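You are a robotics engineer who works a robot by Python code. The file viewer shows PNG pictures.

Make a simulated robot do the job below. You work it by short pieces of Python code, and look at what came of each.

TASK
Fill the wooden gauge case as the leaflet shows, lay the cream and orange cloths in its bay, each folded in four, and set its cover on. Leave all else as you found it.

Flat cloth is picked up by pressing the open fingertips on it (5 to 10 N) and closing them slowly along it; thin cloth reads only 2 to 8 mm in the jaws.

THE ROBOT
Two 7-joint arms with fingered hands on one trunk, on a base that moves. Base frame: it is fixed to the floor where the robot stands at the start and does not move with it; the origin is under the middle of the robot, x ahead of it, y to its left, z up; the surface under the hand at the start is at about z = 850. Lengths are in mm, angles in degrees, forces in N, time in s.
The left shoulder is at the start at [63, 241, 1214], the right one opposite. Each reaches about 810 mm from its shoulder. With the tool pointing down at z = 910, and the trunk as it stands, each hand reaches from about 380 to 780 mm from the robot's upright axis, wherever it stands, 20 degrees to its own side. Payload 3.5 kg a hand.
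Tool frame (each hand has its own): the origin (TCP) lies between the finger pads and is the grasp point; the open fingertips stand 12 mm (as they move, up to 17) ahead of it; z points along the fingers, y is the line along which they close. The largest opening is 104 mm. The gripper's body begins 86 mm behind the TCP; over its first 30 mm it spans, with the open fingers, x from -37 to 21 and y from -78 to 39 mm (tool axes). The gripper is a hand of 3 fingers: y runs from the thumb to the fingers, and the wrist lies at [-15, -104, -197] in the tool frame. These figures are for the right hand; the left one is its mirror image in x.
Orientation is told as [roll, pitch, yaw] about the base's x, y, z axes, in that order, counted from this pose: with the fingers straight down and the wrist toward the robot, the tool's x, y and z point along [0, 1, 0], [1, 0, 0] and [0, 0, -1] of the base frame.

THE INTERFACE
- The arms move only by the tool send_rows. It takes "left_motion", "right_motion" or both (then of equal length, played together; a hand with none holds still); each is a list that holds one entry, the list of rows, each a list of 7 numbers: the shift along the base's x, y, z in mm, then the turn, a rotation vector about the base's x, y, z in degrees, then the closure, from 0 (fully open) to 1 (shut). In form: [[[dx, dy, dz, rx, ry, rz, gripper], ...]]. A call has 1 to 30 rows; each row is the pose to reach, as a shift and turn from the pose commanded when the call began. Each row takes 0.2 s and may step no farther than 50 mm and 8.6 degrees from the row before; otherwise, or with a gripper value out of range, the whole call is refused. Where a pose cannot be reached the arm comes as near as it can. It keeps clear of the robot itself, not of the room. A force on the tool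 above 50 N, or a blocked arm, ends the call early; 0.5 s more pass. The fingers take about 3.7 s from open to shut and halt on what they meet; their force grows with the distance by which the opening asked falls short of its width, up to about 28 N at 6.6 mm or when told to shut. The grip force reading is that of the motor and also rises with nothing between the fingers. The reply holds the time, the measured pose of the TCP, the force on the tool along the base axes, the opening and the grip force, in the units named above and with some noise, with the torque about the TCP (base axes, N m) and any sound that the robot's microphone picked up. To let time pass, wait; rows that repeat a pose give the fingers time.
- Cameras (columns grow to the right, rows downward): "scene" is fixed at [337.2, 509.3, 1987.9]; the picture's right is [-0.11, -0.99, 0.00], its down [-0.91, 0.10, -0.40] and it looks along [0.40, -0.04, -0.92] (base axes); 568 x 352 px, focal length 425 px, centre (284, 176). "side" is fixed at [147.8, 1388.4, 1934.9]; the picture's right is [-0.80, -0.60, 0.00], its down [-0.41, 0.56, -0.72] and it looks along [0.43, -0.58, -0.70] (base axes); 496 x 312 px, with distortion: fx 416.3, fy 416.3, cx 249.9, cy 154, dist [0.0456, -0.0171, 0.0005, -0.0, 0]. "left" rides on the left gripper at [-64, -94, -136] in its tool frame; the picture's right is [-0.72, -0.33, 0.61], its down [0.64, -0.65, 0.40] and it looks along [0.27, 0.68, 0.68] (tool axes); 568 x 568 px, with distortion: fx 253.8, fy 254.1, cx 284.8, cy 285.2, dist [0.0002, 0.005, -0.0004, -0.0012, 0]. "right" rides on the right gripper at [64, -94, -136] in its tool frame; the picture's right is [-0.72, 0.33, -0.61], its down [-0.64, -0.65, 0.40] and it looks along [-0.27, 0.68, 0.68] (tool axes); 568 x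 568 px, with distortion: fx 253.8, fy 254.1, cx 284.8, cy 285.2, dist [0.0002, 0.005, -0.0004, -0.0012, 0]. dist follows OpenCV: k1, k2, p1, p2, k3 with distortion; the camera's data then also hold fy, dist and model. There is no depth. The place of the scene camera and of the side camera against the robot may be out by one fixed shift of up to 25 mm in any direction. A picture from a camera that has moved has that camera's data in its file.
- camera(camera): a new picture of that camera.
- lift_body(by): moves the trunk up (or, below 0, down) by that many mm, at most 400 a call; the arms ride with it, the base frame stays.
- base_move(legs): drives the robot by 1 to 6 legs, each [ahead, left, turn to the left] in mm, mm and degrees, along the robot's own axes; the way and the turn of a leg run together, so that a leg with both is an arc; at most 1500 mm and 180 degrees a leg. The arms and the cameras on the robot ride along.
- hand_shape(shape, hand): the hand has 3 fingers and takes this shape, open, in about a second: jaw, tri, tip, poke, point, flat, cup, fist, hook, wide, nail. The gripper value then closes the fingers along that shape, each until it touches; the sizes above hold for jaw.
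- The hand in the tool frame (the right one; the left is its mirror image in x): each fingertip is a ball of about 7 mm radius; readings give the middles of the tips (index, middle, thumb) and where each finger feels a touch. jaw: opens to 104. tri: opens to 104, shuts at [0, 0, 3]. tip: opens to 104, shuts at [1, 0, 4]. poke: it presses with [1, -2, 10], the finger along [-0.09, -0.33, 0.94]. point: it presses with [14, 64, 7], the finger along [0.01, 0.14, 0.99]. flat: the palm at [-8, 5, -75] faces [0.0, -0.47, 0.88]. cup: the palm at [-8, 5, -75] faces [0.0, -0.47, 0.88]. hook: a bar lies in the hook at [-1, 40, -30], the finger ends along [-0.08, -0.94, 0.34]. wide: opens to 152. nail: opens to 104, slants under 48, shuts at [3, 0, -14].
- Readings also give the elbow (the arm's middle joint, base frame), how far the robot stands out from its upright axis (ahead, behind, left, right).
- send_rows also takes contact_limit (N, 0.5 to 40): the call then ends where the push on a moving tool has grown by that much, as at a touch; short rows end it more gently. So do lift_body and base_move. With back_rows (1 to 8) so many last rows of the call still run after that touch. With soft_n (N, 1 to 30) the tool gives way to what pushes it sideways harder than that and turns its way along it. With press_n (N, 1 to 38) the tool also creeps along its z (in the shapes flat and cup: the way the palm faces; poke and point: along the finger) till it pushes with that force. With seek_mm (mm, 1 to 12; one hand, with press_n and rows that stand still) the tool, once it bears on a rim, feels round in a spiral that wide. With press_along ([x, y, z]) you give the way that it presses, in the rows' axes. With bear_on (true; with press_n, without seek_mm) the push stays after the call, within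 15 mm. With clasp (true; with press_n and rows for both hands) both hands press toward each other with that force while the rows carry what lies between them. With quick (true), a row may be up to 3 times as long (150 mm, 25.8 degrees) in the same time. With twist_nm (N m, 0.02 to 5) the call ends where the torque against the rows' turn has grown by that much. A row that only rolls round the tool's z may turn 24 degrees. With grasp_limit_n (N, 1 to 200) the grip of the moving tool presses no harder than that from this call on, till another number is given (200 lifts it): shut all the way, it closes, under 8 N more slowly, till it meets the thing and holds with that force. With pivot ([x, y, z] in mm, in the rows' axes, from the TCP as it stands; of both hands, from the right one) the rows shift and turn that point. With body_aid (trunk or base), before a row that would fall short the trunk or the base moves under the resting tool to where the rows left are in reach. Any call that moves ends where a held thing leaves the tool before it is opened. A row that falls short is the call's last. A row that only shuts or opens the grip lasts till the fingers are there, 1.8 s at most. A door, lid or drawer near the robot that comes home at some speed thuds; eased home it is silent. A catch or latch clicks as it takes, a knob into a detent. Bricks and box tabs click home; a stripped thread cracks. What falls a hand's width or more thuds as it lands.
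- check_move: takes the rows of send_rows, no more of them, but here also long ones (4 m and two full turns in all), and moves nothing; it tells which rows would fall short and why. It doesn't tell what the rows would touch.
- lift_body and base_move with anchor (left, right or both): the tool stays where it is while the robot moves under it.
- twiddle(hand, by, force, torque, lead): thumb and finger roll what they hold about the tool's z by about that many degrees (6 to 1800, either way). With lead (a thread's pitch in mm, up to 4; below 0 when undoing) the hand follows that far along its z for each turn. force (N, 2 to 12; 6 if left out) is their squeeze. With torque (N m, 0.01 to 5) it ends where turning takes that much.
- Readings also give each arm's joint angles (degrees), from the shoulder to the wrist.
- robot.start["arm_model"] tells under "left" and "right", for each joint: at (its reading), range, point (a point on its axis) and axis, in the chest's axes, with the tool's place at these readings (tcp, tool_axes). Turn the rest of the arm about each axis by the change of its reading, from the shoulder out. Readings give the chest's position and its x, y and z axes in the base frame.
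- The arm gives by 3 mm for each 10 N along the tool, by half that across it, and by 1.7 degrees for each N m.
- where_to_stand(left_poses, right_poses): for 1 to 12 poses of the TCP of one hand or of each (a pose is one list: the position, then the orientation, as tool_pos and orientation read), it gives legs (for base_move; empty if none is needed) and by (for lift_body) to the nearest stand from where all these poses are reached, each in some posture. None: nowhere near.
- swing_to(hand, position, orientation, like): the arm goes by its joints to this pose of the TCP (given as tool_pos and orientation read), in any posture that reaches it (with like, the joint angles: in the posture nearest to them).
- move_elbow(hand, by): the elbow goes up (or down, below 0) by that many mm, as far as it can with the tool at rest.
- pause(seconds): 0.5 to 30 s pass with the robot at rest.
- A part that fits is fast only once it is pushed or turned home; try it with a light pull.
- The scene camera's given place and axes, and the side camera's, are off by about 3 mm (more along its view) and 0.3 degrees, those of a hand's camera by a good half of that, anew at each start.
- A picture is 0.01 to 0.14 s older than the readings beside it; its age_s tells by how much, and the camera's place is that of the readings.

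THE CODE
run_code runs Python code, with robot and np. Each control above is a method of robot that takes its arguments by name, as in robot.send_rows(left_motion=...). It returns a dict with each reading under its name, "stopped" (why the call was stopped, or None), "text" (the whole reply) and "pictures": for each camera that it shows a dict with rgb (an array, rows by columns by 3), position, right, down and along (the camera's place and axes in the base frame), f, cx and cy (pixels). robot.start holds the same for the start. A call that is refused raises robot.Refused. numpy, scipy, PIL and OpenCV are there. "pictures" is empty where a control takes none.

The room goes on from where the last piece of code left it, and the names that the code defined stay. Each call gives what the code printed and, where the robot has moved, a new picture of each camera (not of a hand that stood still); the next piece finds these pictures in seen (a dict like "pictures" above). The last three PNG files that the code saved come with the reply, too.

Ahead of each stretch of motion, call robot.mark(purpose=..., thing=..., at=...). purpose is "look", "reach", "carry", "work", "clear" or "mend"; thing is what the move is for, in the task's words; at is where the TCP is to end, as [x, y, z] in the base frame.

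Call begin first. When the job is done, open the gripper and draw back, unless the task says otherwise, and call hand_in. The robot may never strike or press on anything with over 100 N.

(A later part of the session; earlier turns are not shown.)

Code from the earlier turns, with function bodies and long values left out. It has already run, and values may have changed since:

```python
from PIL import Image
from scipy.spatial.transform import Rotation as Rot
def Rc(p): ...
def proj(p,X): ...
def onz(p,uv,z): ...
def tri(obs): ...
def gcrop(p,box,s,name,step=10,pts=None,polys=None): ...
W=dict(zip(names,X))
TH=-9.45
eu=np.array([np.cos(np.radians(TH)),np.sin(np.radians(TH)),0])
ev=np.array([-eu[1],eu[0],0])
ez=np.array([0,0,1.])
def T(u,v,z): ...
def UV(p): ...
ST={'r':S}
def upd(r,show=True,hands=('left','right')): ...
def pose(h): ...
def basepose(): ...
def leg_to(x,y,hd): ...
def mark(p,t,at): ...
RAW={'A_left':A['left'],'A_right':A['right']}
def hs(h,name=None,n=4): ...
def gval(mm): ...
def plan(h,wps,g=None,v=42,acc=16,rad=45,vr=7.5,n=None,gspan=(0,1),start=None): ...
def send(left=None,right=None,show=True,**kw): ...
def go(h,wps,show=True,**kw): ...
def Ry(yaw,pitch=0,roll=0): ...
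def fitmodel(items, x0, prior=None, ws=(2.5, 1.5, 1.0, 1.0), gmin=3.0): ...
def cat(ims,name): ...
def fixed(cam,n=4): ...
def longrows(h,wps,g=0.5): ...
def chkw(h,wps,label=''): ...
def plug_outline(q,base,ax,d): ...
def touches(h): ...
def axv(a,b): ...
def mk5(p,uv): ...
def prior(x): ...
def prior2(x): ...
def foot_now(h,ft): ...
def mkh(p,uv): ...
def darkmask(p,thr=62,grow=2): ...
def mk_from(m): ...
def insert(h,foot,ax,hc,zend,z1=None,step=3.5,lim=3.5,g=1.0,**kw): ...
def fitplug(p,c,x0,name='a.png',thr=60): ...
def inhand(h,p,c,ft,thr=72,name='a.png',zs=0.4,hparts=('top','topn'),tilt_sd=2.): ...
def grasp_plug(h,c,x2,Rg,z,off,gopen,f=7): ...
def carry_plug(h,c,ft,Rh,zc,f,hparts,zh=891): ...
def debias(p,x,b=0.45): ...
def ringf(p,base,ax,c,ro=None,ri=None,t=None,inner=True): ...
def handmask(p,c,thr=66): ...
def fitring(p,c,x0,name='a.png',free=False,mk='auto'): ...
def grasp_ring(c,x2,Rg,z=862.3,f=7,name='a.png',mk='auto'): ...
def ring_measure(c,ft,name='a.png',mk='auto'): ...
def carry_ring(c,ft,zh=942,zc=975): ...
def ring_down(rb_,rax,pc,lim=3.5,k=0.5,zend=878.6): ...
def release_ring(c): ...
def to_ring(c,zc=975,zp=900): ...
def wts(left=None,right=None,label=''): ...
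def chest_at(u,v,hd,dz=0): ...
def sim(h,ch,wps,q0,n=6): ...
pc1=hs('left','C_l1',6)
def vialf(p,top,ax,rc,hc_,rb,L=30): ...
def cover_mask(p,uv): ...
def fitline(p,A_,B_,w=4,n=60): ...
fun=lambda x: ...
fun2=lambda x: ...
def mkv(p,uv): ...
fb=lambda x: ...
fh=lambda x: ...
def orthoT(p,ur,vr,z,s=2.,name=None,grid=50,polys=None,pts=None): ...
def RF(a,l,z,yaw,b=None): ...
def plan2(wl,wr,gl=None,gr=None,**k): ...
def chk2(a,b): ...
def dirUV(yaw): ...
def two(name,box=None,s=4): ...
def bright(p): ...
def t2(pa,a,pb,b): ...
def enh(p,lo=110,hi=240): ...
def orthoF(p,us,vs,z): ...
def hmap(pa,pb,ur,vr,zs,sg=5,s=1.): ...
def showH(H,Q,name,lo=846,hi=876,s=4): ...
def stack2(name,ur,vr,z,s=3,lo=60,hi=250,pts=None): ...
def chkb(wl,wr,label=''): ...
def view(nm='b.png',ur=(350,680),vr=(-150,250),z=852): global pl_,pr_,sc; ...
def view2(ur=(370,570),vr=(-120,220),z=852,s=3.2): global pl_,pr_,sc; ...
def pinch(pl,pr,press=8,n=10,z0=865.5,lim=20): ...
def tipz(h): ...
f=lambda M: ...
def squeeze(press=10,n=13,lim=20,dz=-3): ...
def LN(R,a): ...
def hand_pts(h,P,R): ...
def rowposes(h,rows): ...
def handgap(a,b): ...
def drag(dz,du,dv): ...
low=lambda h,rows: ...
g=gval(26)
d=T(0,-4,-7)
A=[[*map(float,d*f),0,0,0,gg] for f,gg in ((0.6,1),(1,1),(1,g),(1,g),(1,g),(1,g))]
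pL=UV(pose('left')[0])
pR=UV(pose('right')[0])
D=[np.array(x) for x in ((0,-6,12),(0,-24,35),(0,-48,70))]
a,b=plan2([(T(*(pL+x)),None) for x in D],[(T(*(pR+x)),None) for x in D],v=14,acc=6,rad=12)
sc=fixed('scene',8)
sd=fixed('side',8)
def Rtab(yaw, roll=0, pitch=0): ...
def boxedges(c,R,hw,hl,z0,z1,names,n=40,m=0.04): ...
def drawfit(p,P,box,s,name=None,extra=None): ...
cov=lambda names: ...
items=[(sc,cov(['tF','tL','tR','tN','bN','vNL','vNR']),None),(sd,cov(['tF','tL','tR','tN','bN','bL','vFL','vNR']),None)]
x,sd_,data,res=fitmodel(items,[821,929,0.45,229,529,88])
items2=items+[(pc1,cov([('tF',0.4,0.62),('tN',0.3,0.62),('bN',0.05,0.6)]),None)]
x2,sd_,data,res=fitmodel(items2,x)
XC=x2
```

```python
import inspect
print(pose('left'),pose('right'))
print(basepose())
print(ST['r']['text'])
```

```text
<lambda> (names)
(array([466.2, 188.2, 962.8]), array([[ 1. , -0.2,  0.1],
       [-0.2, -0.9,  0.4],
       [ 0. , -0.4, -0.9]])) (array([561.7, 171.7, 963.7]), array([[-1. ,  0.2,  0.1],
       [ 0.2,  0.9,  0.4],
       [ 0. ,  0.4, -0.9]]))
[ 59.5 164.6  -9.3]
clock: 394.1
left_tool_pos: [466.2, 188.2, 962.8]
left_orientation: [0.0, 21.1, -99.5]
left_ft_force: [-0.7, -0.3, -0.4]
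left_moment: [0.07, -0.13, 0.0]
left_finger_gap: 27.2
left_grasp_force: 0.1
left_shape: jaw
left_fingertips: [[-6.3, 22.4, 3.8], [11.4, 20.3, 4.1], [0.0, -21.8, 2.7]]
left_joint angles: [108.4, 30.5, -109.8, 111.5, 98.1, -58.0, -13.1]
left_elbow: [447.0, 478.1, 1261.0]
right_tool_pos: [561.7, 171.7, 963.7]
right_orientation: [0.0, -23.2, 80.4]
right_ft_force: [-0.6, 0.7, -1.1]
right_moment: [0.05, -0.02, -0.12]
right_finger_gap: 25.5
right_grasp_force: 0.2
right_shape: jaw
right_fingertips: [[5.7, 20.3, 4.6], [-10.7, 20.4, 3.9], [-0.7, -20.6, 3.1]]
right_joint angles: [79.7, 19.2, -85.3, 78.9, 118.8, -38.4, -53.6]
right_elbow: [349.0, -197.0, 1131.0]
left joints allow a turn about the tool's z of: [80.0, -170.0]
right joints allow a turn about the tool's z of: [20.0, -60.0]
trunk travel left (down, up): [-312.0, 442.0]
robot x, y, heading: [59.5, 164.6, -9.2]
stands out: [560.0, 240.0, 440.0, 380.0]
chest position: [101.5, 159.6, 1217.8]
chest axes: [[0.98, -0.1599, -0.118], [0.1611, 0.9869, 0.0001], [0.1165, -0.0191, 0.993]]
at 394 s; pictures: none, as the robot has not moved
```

```python
ps=fixed('scene',8); pd=fixed('side',8)
from PIL import Image
def save(im,name):
    Image.fromarray(np.clip(im,0,255).astype(np.uint8)).save(name)
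import cv2
save(cv2.resize(ps['rgb'].astype(np.float32),None,fx=2.5,fy=2.5,interpolation=cv2.INTER_CUBIC),'scene_now.png')
save(cv2.resize(pd['rgb'].astype(np.float32),None,fx=2.8,fy=2.8,interpolation=cv2.INTER_CUBIC),'side_now.png')
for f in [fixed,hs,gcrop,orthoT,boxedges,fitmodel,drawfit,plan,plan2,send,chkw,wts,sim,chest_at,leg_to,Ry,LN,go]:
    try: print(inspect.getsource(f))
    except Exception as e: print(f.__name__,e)
```

```text
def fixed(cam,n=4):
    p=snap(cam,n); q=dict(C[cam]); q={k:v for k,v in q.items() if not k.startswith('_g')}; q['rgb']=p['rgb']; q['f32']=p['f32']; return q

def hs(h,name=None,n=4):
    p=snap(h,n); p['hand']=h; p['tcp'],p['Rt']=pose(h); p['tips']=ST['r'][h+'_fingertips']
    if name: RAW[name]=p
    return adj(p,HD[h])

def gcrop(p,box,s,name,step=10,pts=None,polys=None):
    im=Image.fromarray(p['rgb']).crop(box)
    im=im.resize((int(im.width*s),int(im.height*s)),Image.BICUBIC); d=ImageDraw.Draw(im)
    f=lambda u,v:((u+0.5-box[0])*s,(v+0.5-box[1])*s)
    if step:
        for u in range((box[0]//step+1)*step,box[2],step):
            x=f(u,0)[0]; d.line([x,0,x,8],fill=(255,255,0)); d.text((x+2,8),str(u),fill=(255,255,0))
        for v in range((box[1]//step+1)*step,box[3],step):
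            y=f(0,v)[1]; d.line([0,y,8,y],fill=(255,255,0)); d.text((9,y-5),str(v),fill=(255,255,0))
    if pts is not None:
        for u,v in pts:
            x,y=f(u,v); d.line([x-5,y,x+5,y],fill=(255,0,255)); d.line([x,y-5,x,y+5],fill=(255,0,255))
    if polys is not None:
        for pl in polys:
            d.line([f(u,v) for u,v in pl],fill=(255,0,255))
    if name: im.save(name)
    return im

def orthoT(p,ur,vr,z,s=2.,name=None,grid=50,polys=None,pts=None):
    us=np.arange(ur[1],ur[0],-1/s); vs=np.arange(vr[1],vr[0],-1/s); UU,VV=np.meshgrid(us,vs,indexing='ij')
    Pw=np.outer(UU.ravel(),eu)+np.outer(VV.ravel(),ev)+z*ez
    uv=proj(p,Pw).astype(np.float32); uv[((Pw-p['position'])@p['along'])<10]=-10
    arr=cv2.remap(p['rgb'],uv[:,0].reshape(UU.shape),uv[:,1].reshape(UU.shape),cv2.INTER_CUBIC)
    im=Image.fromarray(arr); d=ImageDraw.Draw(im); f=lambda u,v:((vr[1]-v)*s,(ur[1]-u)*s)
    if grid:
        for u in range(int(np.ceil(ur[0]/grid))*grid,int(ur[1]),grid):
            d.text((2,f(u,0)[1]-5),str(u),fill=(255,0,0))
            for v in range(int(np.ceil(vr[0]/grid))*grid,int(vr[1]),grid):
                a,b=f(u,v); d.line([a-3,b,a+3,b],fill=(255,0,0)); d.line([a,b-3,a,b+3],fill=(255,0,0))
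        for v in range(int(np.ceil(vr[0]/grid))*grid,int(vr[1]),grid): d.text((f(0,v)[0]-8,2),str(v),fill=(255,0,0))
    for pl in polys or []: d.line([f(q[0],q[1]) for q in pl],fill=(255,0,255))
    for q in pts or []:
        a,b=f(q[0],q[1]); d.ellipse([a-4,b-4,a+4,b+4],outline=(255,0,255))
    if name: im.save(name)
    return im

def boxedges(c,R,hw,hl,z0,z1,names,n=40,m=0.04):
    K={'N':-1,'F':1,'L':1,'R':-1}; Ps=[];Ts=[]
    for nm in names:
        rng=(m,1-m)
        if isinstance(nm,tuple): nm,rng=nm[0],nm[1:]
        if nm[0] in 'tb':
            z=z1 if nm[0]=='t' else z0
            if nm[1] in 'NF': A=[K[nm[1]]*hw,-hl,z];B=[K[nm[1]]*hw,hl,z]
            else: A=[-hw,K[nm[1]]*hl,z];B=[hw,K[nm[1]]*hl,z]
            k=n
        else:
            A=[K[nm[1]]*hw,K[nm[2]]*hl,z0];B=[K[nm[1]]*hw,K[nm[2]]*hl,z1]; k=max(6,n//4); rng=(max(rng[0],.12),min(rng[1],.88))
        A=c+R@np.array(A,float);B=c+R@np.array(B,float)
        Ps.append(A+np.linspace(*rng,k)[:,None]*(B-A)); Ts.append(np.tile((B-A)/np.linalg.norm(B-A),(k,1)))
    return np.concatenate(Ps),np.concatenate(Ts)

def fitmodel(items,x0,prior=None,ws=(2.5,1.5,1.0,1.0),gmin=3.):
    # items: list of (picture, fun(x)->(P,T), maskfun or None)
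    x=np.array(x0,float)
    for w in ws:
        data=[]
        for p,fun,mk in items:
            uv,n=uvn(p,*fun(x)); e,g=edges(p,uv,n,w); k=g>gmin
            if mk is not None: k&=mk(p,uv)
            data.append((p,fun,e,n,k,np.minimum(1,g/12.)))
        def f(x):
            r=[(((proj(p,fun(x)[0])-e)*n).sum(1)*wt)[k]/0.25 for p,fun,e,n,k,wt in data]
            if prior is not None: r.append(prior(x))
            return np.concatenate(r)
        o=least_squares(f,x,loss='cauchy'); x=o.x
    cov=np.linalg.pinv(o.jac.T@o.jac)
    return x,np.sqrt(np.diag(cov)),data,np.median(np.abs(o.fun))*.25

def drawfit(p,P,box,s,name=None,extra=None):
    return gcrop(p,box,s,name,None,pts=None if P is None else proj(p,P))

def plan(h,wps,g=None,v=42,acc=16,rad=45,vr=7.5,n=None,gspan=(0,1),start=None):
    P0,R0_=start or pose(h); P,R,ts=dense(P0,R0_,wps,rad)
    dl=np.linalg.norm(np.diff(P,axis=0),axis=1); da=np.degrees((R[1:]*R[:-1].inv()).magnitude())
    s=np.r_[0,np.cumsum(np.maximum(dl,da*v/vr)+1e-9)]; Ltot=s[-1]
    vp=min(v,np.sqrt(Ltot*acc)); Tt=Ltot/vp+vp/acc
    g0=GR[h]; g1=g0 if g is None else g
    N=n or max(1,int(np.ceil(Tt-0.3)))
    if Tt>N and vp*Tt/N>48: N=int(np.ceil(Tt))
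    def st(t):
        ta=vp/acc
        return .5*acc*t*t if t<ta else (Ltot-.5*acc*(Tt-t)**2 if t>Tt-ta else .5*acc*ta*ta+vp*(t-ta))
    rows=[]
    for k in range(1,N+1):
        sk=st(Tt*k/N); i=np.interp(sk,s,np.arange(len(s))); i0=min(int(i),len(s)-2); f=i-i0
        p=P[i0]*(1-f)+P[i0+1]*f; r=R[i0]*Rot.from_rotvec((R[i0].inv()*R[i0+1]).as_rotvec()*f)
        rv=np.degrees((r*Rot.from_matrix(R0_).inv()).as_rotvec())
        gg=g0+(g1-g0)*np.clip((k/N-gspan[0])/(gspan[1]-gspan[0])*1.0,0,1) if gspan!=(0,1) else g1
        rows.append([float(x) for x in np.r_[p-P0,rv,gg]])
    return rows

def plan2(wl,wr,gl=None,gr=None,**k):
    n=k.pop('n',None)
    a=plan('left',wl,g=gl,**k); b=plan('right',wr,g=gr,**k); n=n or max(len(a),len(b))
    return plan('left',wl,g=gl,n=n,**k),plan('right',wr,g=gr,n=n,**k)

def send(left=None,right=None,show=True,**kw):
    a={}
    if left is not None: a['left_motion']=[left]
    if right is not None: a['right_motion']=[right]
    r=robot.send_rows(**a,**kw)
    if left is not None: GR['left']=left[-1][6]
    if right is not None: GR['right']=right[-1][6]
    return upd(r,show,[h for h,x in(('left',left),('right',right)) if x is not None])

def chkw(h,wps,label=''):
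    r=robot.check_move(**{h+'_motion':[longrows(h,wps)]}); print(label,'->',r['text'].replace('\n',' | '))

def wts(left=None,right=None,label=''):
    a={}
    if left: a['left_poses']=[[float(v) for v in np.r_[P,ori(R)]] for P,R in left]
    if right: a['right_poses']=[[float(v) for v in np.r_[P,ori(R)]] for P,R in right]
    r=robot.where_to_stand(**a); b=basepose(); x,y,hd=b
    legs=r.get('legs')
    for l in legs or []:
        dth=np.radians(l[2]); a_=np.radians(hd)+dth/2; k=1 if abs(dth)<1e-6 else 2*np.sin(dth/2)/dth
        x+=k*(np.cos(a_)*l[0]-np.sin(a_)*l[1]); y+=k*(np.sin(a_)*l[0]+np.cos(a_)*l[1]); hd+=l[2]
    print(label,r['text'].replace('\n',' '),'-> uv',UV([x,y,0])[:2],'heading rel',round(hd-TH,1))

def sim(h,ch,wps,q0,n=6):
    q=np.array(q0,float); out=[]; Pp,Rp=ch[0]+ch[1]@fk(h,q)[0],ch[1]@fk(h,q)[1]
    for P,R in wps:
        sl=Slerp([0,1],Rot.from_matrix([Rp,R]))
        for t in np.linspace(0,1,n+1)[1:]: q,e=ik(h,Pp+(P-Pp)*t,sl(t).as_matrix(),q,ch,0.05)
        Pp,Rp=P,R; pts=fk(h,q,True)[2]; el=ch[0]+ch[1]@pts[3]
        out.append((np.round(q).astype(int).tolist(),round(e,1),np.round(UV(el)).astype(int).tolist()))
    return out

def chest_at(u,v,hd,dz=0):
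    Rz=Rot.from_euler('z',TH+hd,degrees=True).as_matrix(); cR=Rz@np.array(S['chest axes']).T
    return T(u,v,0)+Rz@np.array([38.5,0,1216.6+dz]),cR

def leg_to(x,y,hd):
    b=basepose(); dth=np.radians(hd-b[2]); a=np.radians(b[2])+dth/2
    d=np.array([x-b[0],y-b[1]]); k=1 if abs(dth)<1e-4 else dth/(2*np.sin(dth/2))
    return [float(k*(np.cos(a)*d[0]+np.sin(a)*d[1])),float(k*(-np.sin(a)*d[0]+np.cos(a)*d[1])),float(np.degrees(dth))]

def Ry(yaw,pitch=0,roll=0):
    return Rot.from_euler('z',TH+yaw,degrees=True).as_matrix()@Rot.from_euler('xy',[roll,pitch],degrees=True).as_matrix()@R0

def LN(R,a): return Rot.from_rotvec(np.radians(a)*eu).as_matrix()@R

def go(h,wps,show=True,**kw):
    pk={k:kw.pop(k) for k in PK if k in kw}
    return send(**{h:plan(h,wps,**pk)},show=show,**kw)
at 394 s; pictures: scene_now.png, side_now.png
```

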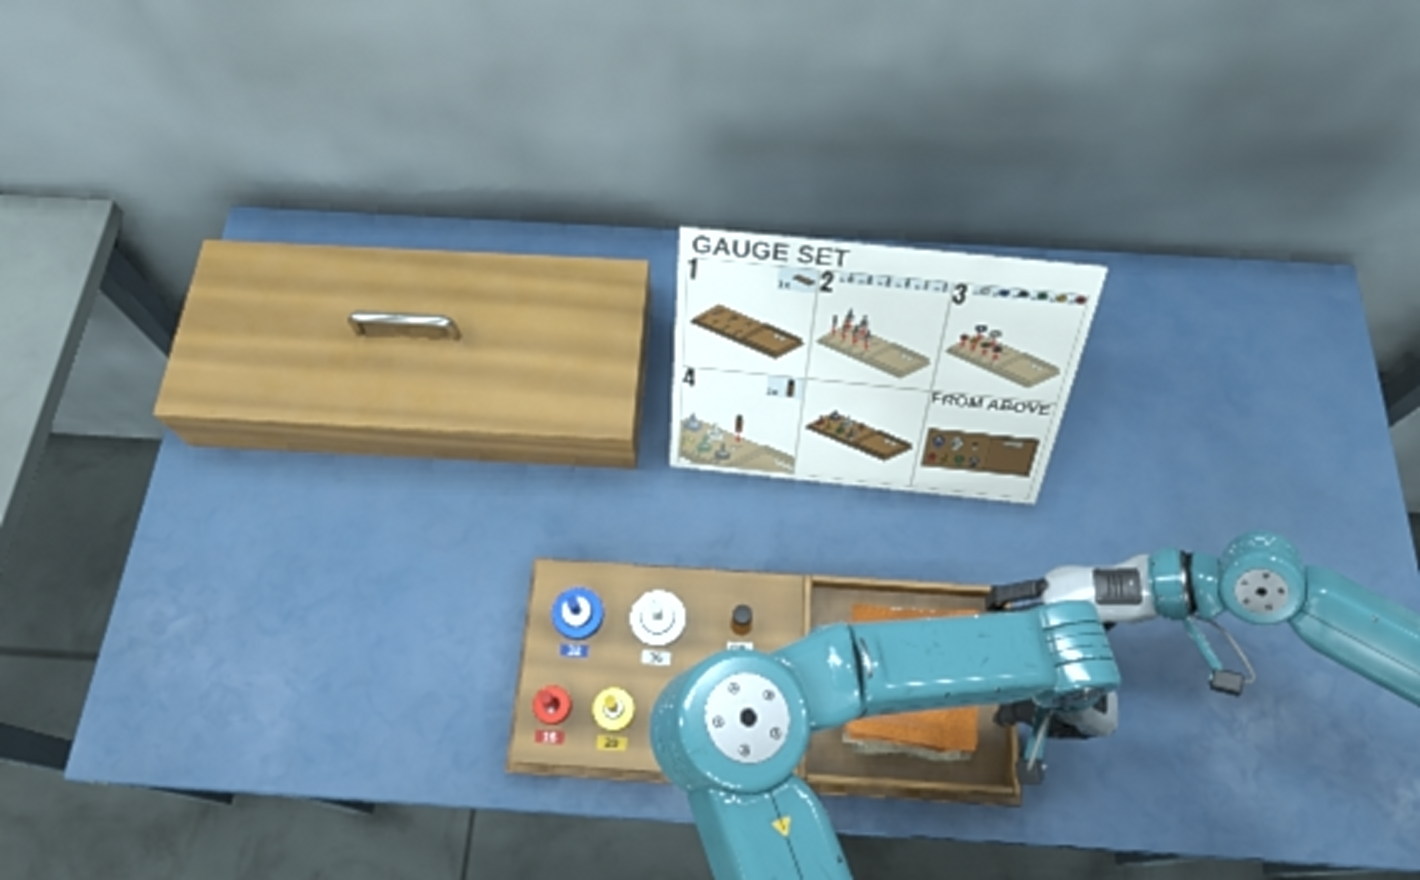

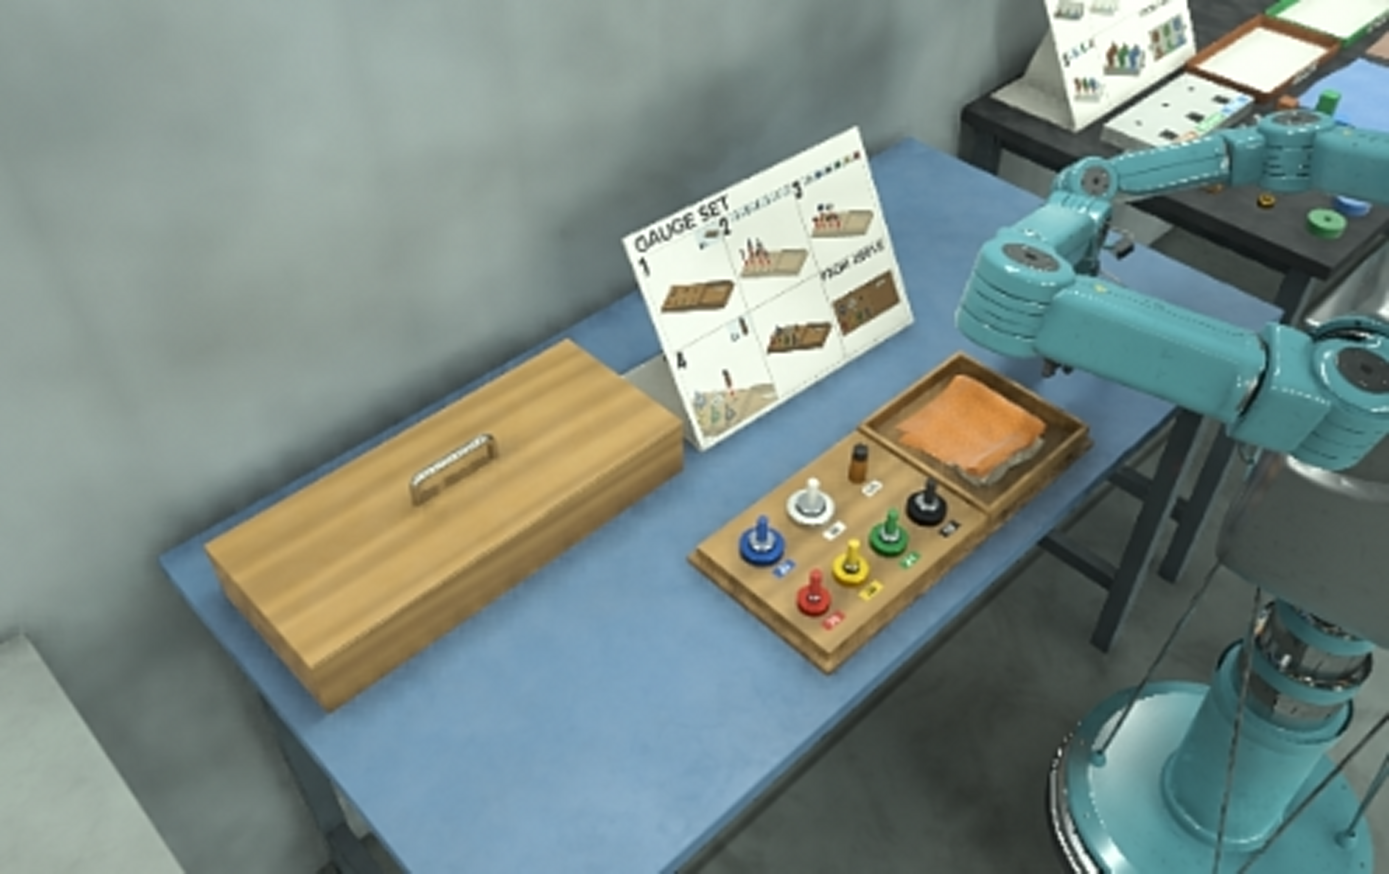

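```python
ps=fixed('scene',16); pd=fixed('side',16)
print(XC)
A=T(821,871,971.5);B=T(821,980,971.5)
pts=[A,B,T(821,871,938.3),T(821,980,938.3),T(821.9,930.1,938.3)]
a=gcrop(ps,(130,115,195,145),18,None,5,pts=proj(ps,np.array(pts)))
b=gcrop(pd,(135,145,190,190),16,None,5,pts=proj(pd,np.array(pts)))
a.save('a.png');b.save('b.png')
```

```text
[821.9 930.1   0.4 229.6 528.6  88.3]
at 394 s; pictures: a.png, b.png
```

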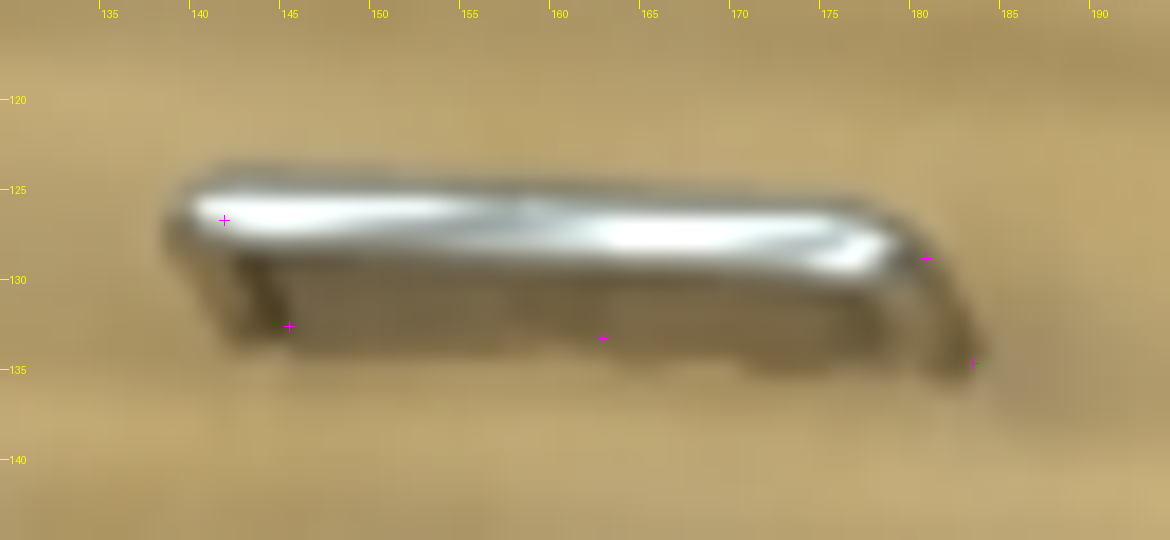

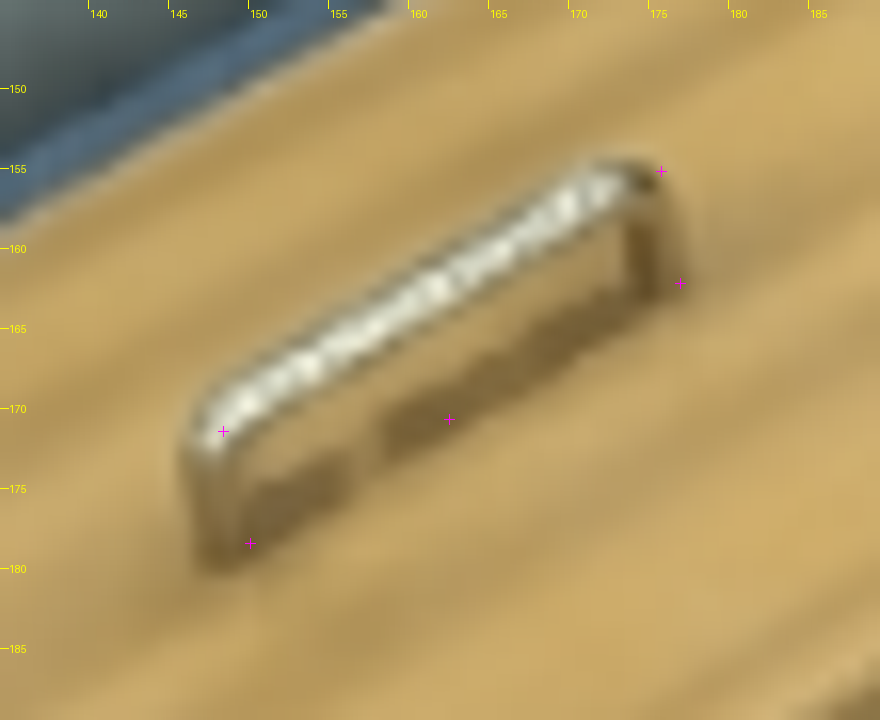

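```python
print(UV(tri([(ps,(159.2,126.8)),(pd,(160.8,162.6))])[0]) if isinstance(tri([(ps,(159.2,126.8)),(pd,(160.8,162.6))]),tuple) else UV(tri([(ps,(159.2,126.8)),(pd,(160.8,162.6))])))
AM=robot.start['arm_model']['left']
print([j['range'] for j in AM['joints']] if 'joints' in AM else AM)
for pit in (-10,-20,-30):
    R=Ry(0.4,pit)
    wts(left=[(T(822,930,969),R),(T(822,930,1080),R)],label='pick %d'%pit)
    wts(left=[(T(476.5,505,979),R),(T(476.5,505,1080),R)],label='place %d'%pit)
    wts(left=[(T(822,930,969),R),(T(822,930,1080),R),(T(476.5,505,979),R),(T(476.5,505,1080),R)],label='both %d'%pit)
q0=ST['r']['left_joint angles']
for pit in (-10,-20):
  R=Ry(0.4,pit)
  for (ub,vb) in [(100,500),(100,560),(80,620),(100,690)]:
    ch=chest_at(ub,vb,0)
    qs=[30,20,-20,80,0,0,0]
    o=sim('left',ch,[(T(ub+480,vb+241,1050),R),(T(822,930,1030),R),(T(822,930,969),R),(T(815,930,1075),R),(T(560,830,1075),R),(T(476.5,505,1075),R),(T(476.5,505,979),R)],q0,10)
    print(pit,ub,vb); 
    for x in o: print('   ',x)
```

```text
[821.1 930.5 977.3]
{'at': [-16.97, 49.06, 35.04, 143.62, 53.5, -87.63, 22.59], 'range': [[-66.0, 170.0], [-23.0, 147.0], [-147.0, 147.0], [2.0, 144.0], [-164.0, 164.0], [-115.0, 115.0], [-172.0, 172.0]], 'point': [[20.0, 173.5, 0.0], [20.0, 240.5, 0.0], [2.7, 308.9, -56.7], [-11.6, 479.2, -184.0], [68.0, 466.4, -136.3], [199.3, 393.5, -21.1], [237.4, 393.5, -60.8]], 'axis': [[0.0, -1.0, 0.0], [0.9565, 0.0, -0.2919], [0.1913, -0.7554, 0.6268], [0.3686, -0.5365, -0.7591], [-0.6936, 0.385, -0.6089], [-0.2783, -0.9228, -0.2665], [-0.6926, 0.0006, 0.7213]], 'slides': [False, False, False, False, False, False, False], 'tcp': [326.5, 378.4, -204.5], 'tool_axes': [[0.0014, 1.0, 0.0005], [0.9929, -0.0014, 0.119], [0.119, 0.0003, -0.9929]]}
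pick -10 legs: [[225.0, 300.0, 0.0]] by: 0.0 -> uv [255.7 472.8] heading rel 0.2
place -10 legs: [] by: 0.0 -> uv [ 31.7 172.1] heading rel 0.2
both -10 legs: [[75.0, 450.0, 0.0], [0.0, 0.0, -15.0]] by: -100.0 -> uv [105.3 622.4] heading rel -14.8
pick -20 legs: [[225.0, 225.0, 0.0]] by: 0.0 -> uv [256.  397.8] heading rel 0.2
place -20 legs: [] by: 0.0 -> uv [ 31.7 172.1] heading rel 0.2
both -20 legs: [[75.0, 450.0, 0.0]] by: -100.0 -> uv [105.3 622.4] heading rel 0.2
pick -30 legs: [[225.0, 225.0, 0.0]] by: 0.0 -> uv [256.  397.8] heading rel 0.2
place -30 legs: [] by: 100.0 -> uv [ 31.7 172.1] heading rel 0.2
both -30 legs: [[0.0, 450.0, 0.0], [0.0, 0.0, -15.0]] by: -100.0 -> uv [ 30.3 622.1] heading rel -14.8
Traceback (most recent call last):
  File "code173", line 16, in <module>
    o=sim('left',ch,[(T(ub+480,vb+241,1050),R),(T(822,930,1030),R),(T(822,930,969),R),(T(815,930,1075),R),(T(560,830,1075),R),(T(476.5,505,1075),R),(T(476.5,505,979),R)],q0,10)
  File "code82", line 9, in sim
    q=np.array(q0,float); out=[]; Pp,Rp=ch[0]+ch[1]@fk(h,q)[0],ch[1]@fk(h,q)[1]
                                                    ~~^^^^^
  File "code9", line 12, in fk
    m=AM[hand]; R=np.eye(3); t=np.zeros(3); pts=[]; axs=[]
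      ~~^^^^^^
KeyError: 'left'
at 394 s; pictures: scene, side
```

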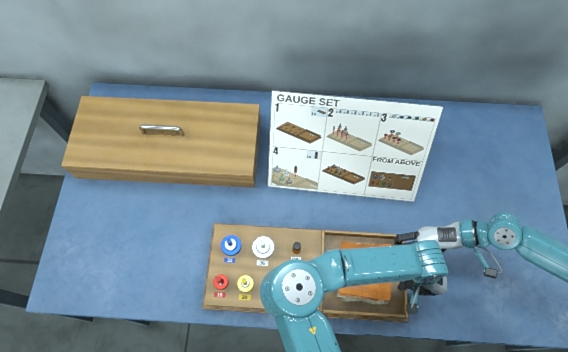

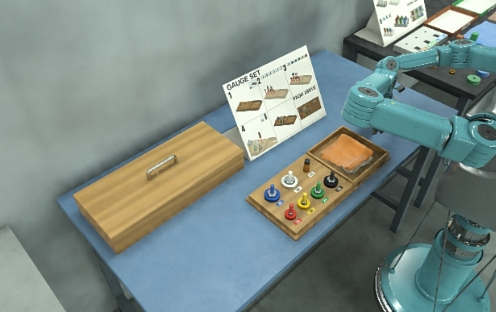

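```python
AM=robot.start['arm_model']
q0=ST['r']['left_joint angles']
for pit in (-10,-20):
  R=Ry(0.4,pit)
  for (ub,vb) in [(100,500),(100,560),(80,620),(100,690)]:
    ch=chest_at(ub,vb,0)
    o=sim('left',ch,[(T(ub+480,vb+241,1050),R),(T(822,930,1030),R),(T(822,930,969),R),(T(815,930,1075),R),(T(560,830,1075),R),(T(476.5,505,1075),R),(T(476.5,505,979),R)],q0,10)
    print(pit,ub,vb); 
    for x in o: print('   ',x)
```

```text
-10 100 500
    ([113, 64, -106, 133, 48, -70, 79], np.float64(0.0), [310, 1000, 1251])
    ([98, 40, -96, 40, 94, -40, 0], np.float64(0.1), [406, 915, 1217])
    ([91, 39, -95, 37, 96, -34, -3], np.float64(0.0), [410, 906, 1186])
    ([103, 42, -97, 44, 93, -45, 3], np.float64(0.0), [399, 923, 1239])
    ([114, 83, -100, 133, 58, -65, 57], np.float64(0.0), [221, 1037, 1229])
    ([113, 12, -93, 132, 61, -104, 118], np.float64(0.0), [449, 773, 1295])
    ([103, 8, -108, 131, 45, -101, 125], np.float64(0.0), [460, 758, 1238])
-10 100 560
    ([113, 64, -106, 133, 48, -70, 79], np.float64(0.0), [310, 1060, 1251])
    ([101, 40, -101, 53, 83, -40, 19], np.float64(0.1), [407, 973, 1226])
    ([94, 39, -102, 50, 82, -33, 21], np.float64(0.0), [411, 967, 1198])
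    ([106, 42, -101, 56, 84, -45, 20], np.float64(0.0), [400, 980, 1247])
    ([116, 72, -102, 136, 54, -71, 71], np.float64(0.0), [272, 1080, 1247])
    ([114, 0, -93, 121, 62, -103, 119], np.float64(0.0), [448, 773, 1300])
    ([105, -3, -107, 120, 50, -99, 126], np.float64(0.0), [456, 756, 1246])
-10 80 620
    ([113, 64, -106, 133, 48, -70, 79], np.float64(0.0), [290, 1120, 1251])
    ([100, 32, -100, 48, 79, -41, 26], np.float64(0.1), [410, 995, 1225])
    ([94, 30, -102, 46, 77, -35, 27], np.float64(0.0), [413, 988, 1195])
    ([105, 33, -100, 52, 80, -46, 26], np.float64(0.0), [404, 1003, 1247])
    ([115, 58, -102, 132, 53, -75, 81], np.float64(0.0), [314, 1102, 1265])
    ([113, -9, -94, 105, 61, -99, 114], np.float64(0.0), [421, 784, 1293])
    ([104, -12, -106, 105, 51, -95, 121], np.float64(0.0), [426, 770, 1242])
-10 100 690
    ([113, 64, -106, 133, 48, -70, 79], np.float64(0.0), [310, 1190, 1251])
    ([103, 31, -103, 62, 67, -45, 46], np.float64(0.0), [432, 1060, 1235])
    ([97, 29, -105, 60, 62, -39, 50], np.float64(0.0), [435, 1055, 1205])
    ([107, 32, -102, 65, 70, -50, 44], np.float64(0.0), [426, 1066, 1256])
    ([116, 44, -102, 134, 53, -83, 95], np.float64(0.0), [384, 1119, 1285])
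    ([113, -23, -93, 90, 62, -99, 112], np.float64(0.1), [415, 786, 1288])
    ([88, -23, -96, 89, 37, -105, 108], np.float64(0.0), [421, 786, 1169])
-20 100 500
    ([105, 67, -103, 139, 31, -72, 85], np.float64(0.0), [299, 1008, 1228])
    ([99, 49, -102, 56, 83, -26, 17], np.float64(0.1), [379, 949, 1216])
    ([92, 46, -103, 52, 83, -19, 17], np.float64(0.0), [385, 940, 1188])
    ([104, 51, -102, 60, 83, -31, 17], np.float64(0.0), [370, 957, 1235])
    ([109, 88, -100, 139, 42, -59, 65], np.float64(0.0), [196, 1041, 1217])
    ([107, 8, -94, 136, 49, -115, 121], np.float64(0.0), [456, 754, 1267])
    ([98, 5, -111, 134, 33, -112, 128], np.float64(0.0), [461, 740, 1212])
-20 100 560
    ([105, 67, -103, 139, 31, -72, 85], np.float64(0.0), [299, 1068, 1228])
    ([101, 47, -106, 65, 65, -28, 40], np.float64(0.1), [386, 1001, 1225])
    ([94, 45, -106, 62, 57, -22, 47], np.float64(0.0), [391, 993, 1195])
    ([106, 48, -105, 69, 68, -34, 37], np.float64(0.0), [377, 1008, 1244])
    ([111, 76, -102, 143, 38, -70, 78], np.float64(0.0), [256, 1087, 1232])
    ([107, -3, -93, 125, 49, -115, 120], np.float64(0.0), [454, 756, 1263])
    ([98, -6, -108, 122, 37, -111, 127], np.float64(0.0), [456, 743, 1211])
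-20 80 620
    ([105, 67, -103, 139, 31, -72, 85], np.float64(0.0), [279, 1128, 1228])
    ([100, 38, -104, 63, 59, -32, 48], np.float64(0.1), [392, 1026, 1222])
    ([93, 37, -104, 59, 51, -27, 55], np.float64(0.0), [396, 1018, 1190])
    ([105, 40, -103, 66, 62, -37, 45], np.float64(0.0), [385, 1034, 1243])
    ([109, 61, -101, 139, 37, -78, 88], np.float64(0.0), [308, 1109, 1246])
    ([105, -11, -93, 109, 46, -111, 114], np.float64(0.0), [425, 772, 1256])
    ([97, -14, -106, 107, 37, -106, 121], np.float64(0.0), [425, 763, 1205])
-20 100 690
    ([105, 67, -103, 139, 31, -72, 85], np.float64(0.0), [299, 1198, 1228])
    ([100, 36, -103, 74, 46, -41, 64], np.float64(0.0), [419, 1085, 1223])
    ([93, 35, -103, 70, 37, -37, 70], np.float64(0.0), [422, 1079, 1190])
    ([105, 38, -102, 77, 51, -45, 60], np.float64(0.0), [413, 1092, 1245])
    ([109, 45, -100, 140, 38, -90, 99], np.float64(0.0), [389, 1122, 1257])
    ([101, -23, -90, 96, 41, -111, 109], np.float64(6.6), [424, 786, 1235])
    ([68, -23, -90, 92, 5, -115, 93], np.float64(1.7), [392, 786, 1086])
at 394 s; pictures: none, as the robot has not moved
```

```python
bp=basepose(); bu=UV([bp[0],bp[1],0])[:2]; print(bu)
RC=Ry(0.3,-10)
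def rel(P,st): return P-T(st[0],st[1],0)+T(bu[0],bu[1],0)
for st in [(80,600),(70,600),(90,580),(70,630)]:
    wp=[(T(st[0]+500,st[1]+280,1050),RC),(T(822,930,1030),RC),(T(822,930,969),RC),(T(812,930,1085),RC),(T(590,915,1085),RC),(T(555,700,1085),RC),(T(476.5,505,1085),RC),(T(476.5,505,979),RC)]
    chkw('left',[(rel(P,st),R) for P,R in wp],str(st))
ch=(np.array(ST['r']['chest position']),np.array(ST['r']['chest axes']).T)
for yaw,pit,ah,la in [(55,-10,320,-450),(60,-15,330,-440),(45,-10,320,-450),(70,-20,340,-440)]:
    R=Ry(yaw,pit)
    o=sim('right',ch,[(T(bu[0]+ah,bu[1]+la,1000),R)],ST['r']['right_joint angles'],20); print(yaw,pit,o)
    chkw('right',[(T(bu[0]+ah,bu[1]+la,1000),R)])
```

```text
[ 31.7 172.1]
(80, 600) -> every row is in reach | left fingertips at the last pose, as now bent (base frame): [[455.0, -3.0, 979.0], [457.0, 14.0, 979.0], [415.0, 9.0, 972.0]]
(70, 600) -> every row is in reach | left fingertips at the last pose, as now bent (base frame): [[465.0, -5.0, 979.0], [467.0, 12.0, 979.0], [425.0, 8.0, 972.0]]
(90, 580) -> every row is in reach | left fingertips at the last pose, as now bent (base frame): [[449.0, 18.0, 979.0], [450.0, 35.0, 979.0], [408.0, 31.0, 972.0]]
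(70, 630) -> left hand would fall short: row 7, 8 (row 7: the arm would meet the other arm; short by 114.0 mm and 0.0 degrees; another posture of the arm reaches the last pose; with body_aid the robot looks for a place from which the rows are in reach) | left fingertips at the last pose, as now bent (base frame): [[460.0, -34.0, 979.0], [462.0, -17.0, 979.0], [420.0, -22.0, 972.0]]
55 -10 [([86, 111, -91, 109, 137, -59, -75], np.float64(0.0), [14, -358, 1231])]
 -> every row is in reach | right fingertips at the last pose, as now bent (base frame): [[311.0, -313.0, 999.0], [323.0, -325.0, 999.0], [287.0, -346.0, 993.0]]
60 -15 [([80, 108, -88, 105, 146, -60, -86], np.float64(0.0), [32, -362, 1235])]
 -> every row is in reach | right fingertips at the last pose, as now bent (base frame): [[321.0, -304.0, 1001.0], [334.0, -315.0, 1001.0], [300.0, -339.0, 991.0]]
45 -10 [([91, 116, -94, 114, 131, -52, -64], np.float64(0.0), [-8, -351, 1225])]
 -> every row is in reach | right fingertips at the last pose, as now bent (base frame): [[314.0, -315.0, 999.0], [324.0, -329.0, 999.0], [285.0, -344.0, 993.0]]
70 -20 [([71, 101, -82, 94, 154, -70, -99], np.float64(0.0), [69, -368, 1233])]
 -> every row is in reach | right fingertips at the last pose, as now bent (base frame): [[327.0, -305.0, 1002.0], [342.0, -313.0, 1003.0], [313.0, -342.0, 989.0]]
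at 394 s; pictures: scene, side
```

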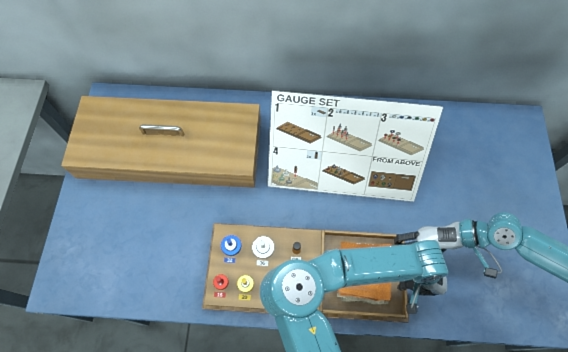

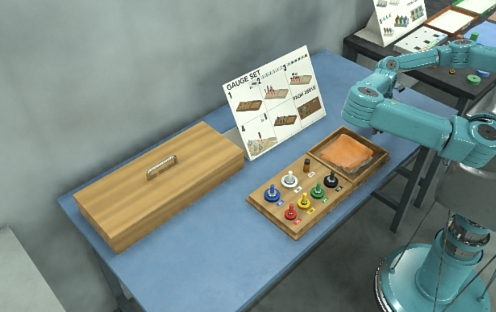

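```python
for px in [(344,37),(474,99),(383,46)]:
    for z in (800,850,900): print(px,z,UV(onz(pd,px,z)))
STAND=(85,580)
wl=[(T(470,330,1020),None),(T(bu[0]+500,bu[1]+290,1060),RC)]
wr=[(T(490,90,1000),None),(T(bu[0]+330,bu[1]-440,1000),Ry(52,-12))]
a,b=plan2(wl,wr,gl=gval(36))
print(len(a)); print(np.round(np.array(a),1)); print(np.round(np.array(b),1))
print(handgap(a,b)); print(chk2(a,b))
```

```text
(344, 37) 800 [1094.6 -465.   800. ]
(344, 37) 850 [1043.5 -384.4  850. ]
(344, 37) 900 [ 992.4 -303.7  900. ]
(474, 99) 800 [ 334.3 -419.7  800. ]
(474, 99) 850 [ 316.3 -341.   850. ]
(474, 99) 900 [ 298.3 -262.3  900. ]
(383, 46) 800 [ 888.2 -534.5  800. ]
(383, 46) 850 [ 846.1 -450.8  850. ]
(383, 46) 900 [ 803.9 -367.1  900. ]
18
[[  4.    4.7   4.4   0.    0.    0.    0.7]
 [ 16.   18.7  17.8   0.    0.    0.    0.7]
 [ 35.8  41.9  39.2   0.    0.    0.    0.7]
 [ 53.5  64.5  54.9  -0.6  -0.4   1.9   0.7]
 [ 59.8  72.9  59.5  -2.8  -2.    8.7   0.7]
 [ 66.2  81.7  63.6  -4.9  -3.5  15.5   0.7]
 [ 72.5  90.7  67.3  -7.1  -5.1  22.3   0.7]
 [ 78.9  99.9  70.4  -9.3  -6.7  29.1   0.7]
 [ 85.3 109.2  73.5 -11.4  -8.2  35.9   0.7]
 [ 91.7 118.5  76.6 -13.6  -9.8  42.7   0.7]
 [ 98.  127.8  79.7 -15.8 -11.3  49.5   0.7]
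 [104.4 137.1  82.8 -17.9 -12.9  56.3   0.7]
 [110.8 146.4  85.9 -20.1 -14.4  63.1   0.7]
 [117.2 155.7  89.  -22.3 -16.   69.9   0.7]
 [123.6 165.   92.1 -24.4 -17.5  76.7   0.7]
 [129.4 173.5  94.9 -26.4 -19.   82.9   0.7]
 [132.9 178.6  96.6 -27.6 -19.8  86.7   0.7]
 [134.1 180.4  97.2 -28.  -20.1  87.9   0.7]]
[[  -2.2   -5.7    1.3    0.     0.     0.     0.8]
 [  -8.9  -22.9    5.1    0.     0.     0.     0.8]
 [ -20.   -51.4   11.4    0.     0.     0.     0.8]
 [ -33.2  -85.4   19.     0.     0.     0.     0.8]
 [ -46.4 -119.3   26.5    0.     0.     0.     0.8]
 [ -60.5 -153.1   32.8    0.     0.     0.     0.8]
 [ -76.7 -186.4   35.9   -0.7    0.4   -2.6    0.8]
 [ -94.6 -218.9   36.3   -1.7    0.9   -6.3    0.8]
 [-112.7 -251.4   36.3   -2.7    1.4  -10.     0.8]
 [-130.8 -283.8   36.3   -3.6    2.   -13.7    0.8]
 [-149.  -316.3   36.3   -4.6    2.5  -17.4    0.8]
 [-167.1 -348.7   36.3   -5.6    3.   -21.1    0.8]
 [-185.2 -381.2   36.3   -6.6    3.6  -24.8    0.8]
 [-203.3 -413.6   36.3   -7.6    4.1  -28.4    0.8]
 [-221.4 -446.1   36.3   -8.5    4.6  -32.1    0.8]
 [-236.7 -473.4   36.3   -9.4    5.1  -35.2    0.8]
 [-245.9 -489.8   36.3   -9.9    5.4  -37.1    0.8]
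 [-248.9 -495.3   36.3  -10.     5.4  -37.7    0.8]]
[ 29.  21.  19.  49.  89. 135. 184. 234. 286. 338. 391. 445. 487. 521. 555. 585. 603. 609.]
check 18 every row is in reach | []
None
at 394 s; pictures: scene, side
```

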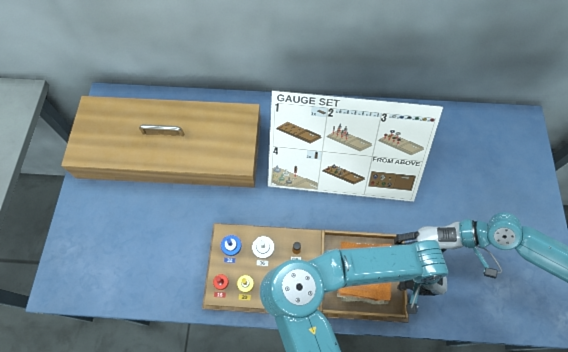

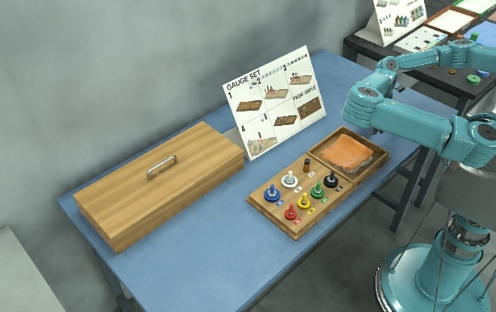

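```python
wl=[(T(438,335,1015),None),(T(bu[0]+500,bu[1]+290,1060),RC)]
wr=[(T(500,90,1000),None),(T(bu[0]+330,bu[1]-440,1000),Ry(52,-12))]
a,b=plan2(wl,wr,gl=gval(38))
hg=handgap(a,b); print(hg); chk2(a,b)
assert hg.min()>=25
mark('clear','the folded cloths in the bay',T(bu[0]+500,bu[1]+290,1060))
r=send(left=a,right=b)
if r['stopped'] is None:
    S_=T(STAND[0],STAND[1],0)
    mark('reach','the cover of the gauge case',T(STAND[0]+500,STAND[1]+290,1060))
    lg=leg_to(S_[0],S_[1],TH); print(lg)
    r=upd(robot.base_move(legs=[lg]))
    print(r['text'])
```

```text
[ 31.  32.  43.  68. 102. 144. 190. 239. 289. 340. 392. 445. 489. 522. 556. 585. 603. 609.]
check 18 every row is in reach | []
t=398.1 stop=None
 left pos [ 600.3  368.6 1060.2] uv [ 531.6  462.2 1060.2] ori [-0.2 -9.9 -9. ] F [-0.4  0.1  0.9] M [0.03, 0.02, 0.02] gap 37.7 gf 0.1 elbow [ 324.  646. 1252.] q [ 118.    70.4 -109.4  127.5   53.3  -63.1   68.2]
 right pos [ 312.9 -324.1  999.5] uv [ 361.9 -268.3  999.5] ori [  0.  -12.1  42.7] F [-0.2  1.2  0.1] M [-0.17, 0.01, -0.12] gap 25.5 gf 0.0 elbow [ -40. -356. 1250.] q [ 74.  111.5 -83.7 110.4 143.3 -51.3 -78.4]
 | left joints allow a turn about the tool's z of: [220.0, -130.0] ; right joints allow a turn about the tool's z of: [80.0, -150.0]
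[53.96932254234956, 407.781033511955, -0.17889850808135677]
t=400.8 stop=None
 left pos [ 720.4  758.5 1060.5] uv [ 586.1  866.5 1060.5] ori [-0.1 -9.9 -9.3] F [-0.2  0.9  1.4] M [-0.04, 0.1, -0.07] gap 37.7 gf 0.1 elbow [ 445. 1037. 1252.] q [ 118.1   70.4 -109.5  127.5   53.3  -63.    68. ]
 right pos [430.7  66.7 999.4] uv [413.9 136.5 999.4] ori [ -0.1 -12.1  42.5] F [-0.1  0.6  0.4] M [-0.12, 0.05, -0.09] gap 25.5 gf 0.1 elbow [  78.   36. 1250.] q [ 74.  111.5 -83.7 110.4 143.2 -51.3 -78.4]
clock: 400.8
left_tool_pos: [720.4, 758.5, 1060.5]
left_orientation: [-0.1, -9.9, -9.3]
left_ft_force: [-0.2, 0.9, 1.4]
left_moment: [-0.04, 0.1, -0.07]
left_finger_gap: 37.7
left_grasp_force: 0.1
left_shape: jaw
left_fingertips: [[-6.2, 26.3, 3.8], [10.5, 25.2, 4.3], [-0.4, -27.6, 3.2]]
left_joint angles: [118.1, 70.4, -109.5, 127.5, 53.3, -63.0, 68.0]
left_elbow: [445.0, 1037.0, 1252.0]
right_tool_pos: [430.7, 66.7, 999.4]
right_orientation: [-0.1, -12.1, 42.5]
right_ft_force: [-0.1, 0.6, 0.4]
right_moment: [-0.12, 0.05, -0.09]
right_finger_gap: 25.5
right_grasp_force: 0.1
right_shape: jaw
right_fingertips: [[5.7, 20.3, 4.6], [-10.7, 20.4, 3.9], [-0.7, -20.6, 3.1]]
right_joint angles: [74.0, 111.5, -83.7, 110.4, 143.2, -51.3, -78.4]
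right_elbow: [78.0, 36.0, 1250.0]
trunk travel left (down, up): [-311.0, 443.0]
robot x, y, heading: [181.8, 557.9, -9.6]
stands out: [560.0, 240.0, 580.0, 630.0]
chest position: [221.2, 550.9, 1217.1]
chest axes: [[0.9795, -0.1631, -0.1185], [0.1643, 0.9864, 0.0003], [0.1168, -0.0198, 0.993]]
at 401 s; pictures: scene, right, left, side
```

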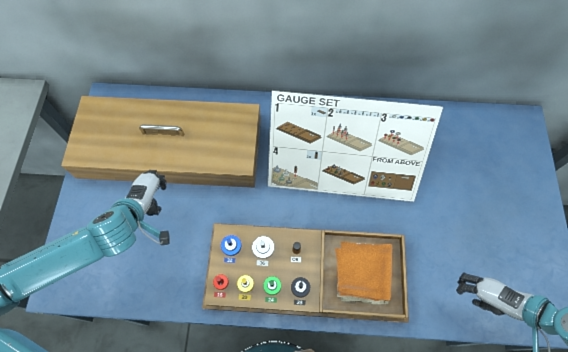

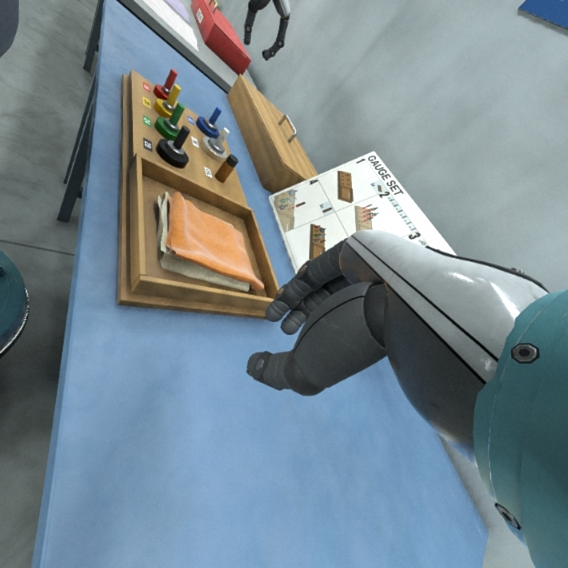

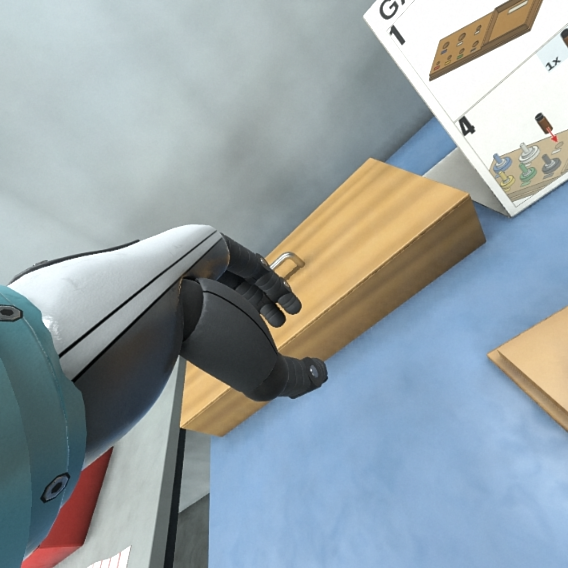

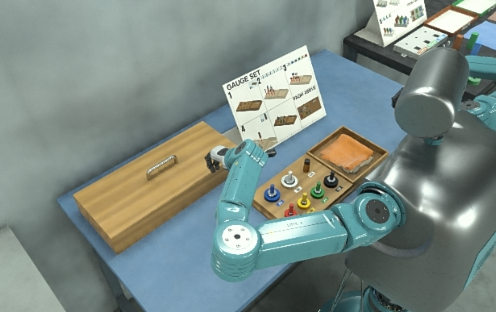

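```python
ps=fixed('scene',16); pd=fixed('side',16); pr=hs('right','r_case0',16); pl=hs('left','l_cov0',16)
REF0=(ps,pd,pr,pl)
cc=T(476.5,505.3,0); Rc=Rtab(0,0,0)
def outl(c,R,hw,hl,z):
    return np.array([c+R@np.array([a*hw,b*hl,z]) for a,b in [(-1,-1),(-1,1),(1,1),(1,-1),(-1,-1)]])
def dens(P,n=20): return np.concatenate([np.linspace(P[i],P[i+1],n) for i in range(len(P)-1)])
pol=[dens(outl(cc,Rc,114.8,264.5,859.5)),dens(outl(cc,Rc,106.3,256,879))]
gcrop(ps,(195,215,420,330),6,'a.png',None)
gcrop(pr,(100,50,300,330),5,'b.png',None,polys=[proj(pr,P) for P in pol])
gcrop(pr,(100,50,300,330),5,'c.png',None)
```

```text
Traceback (most recent call last):
  File "code178", line 10, in <module>
    gcrop(pr,(100,50,300,330),5,'b.png',None,polys=[proj(pr,P) for P in pol])
                                                    ~~~~^^^^^^
  File "code3", line 19, in proj
    Y=(X-p['position'])@Rc(p).T
                        ~~^^^
TypeError: 'numpy.ndarray' object is not callable
at 401 s; pictures: a.png
```

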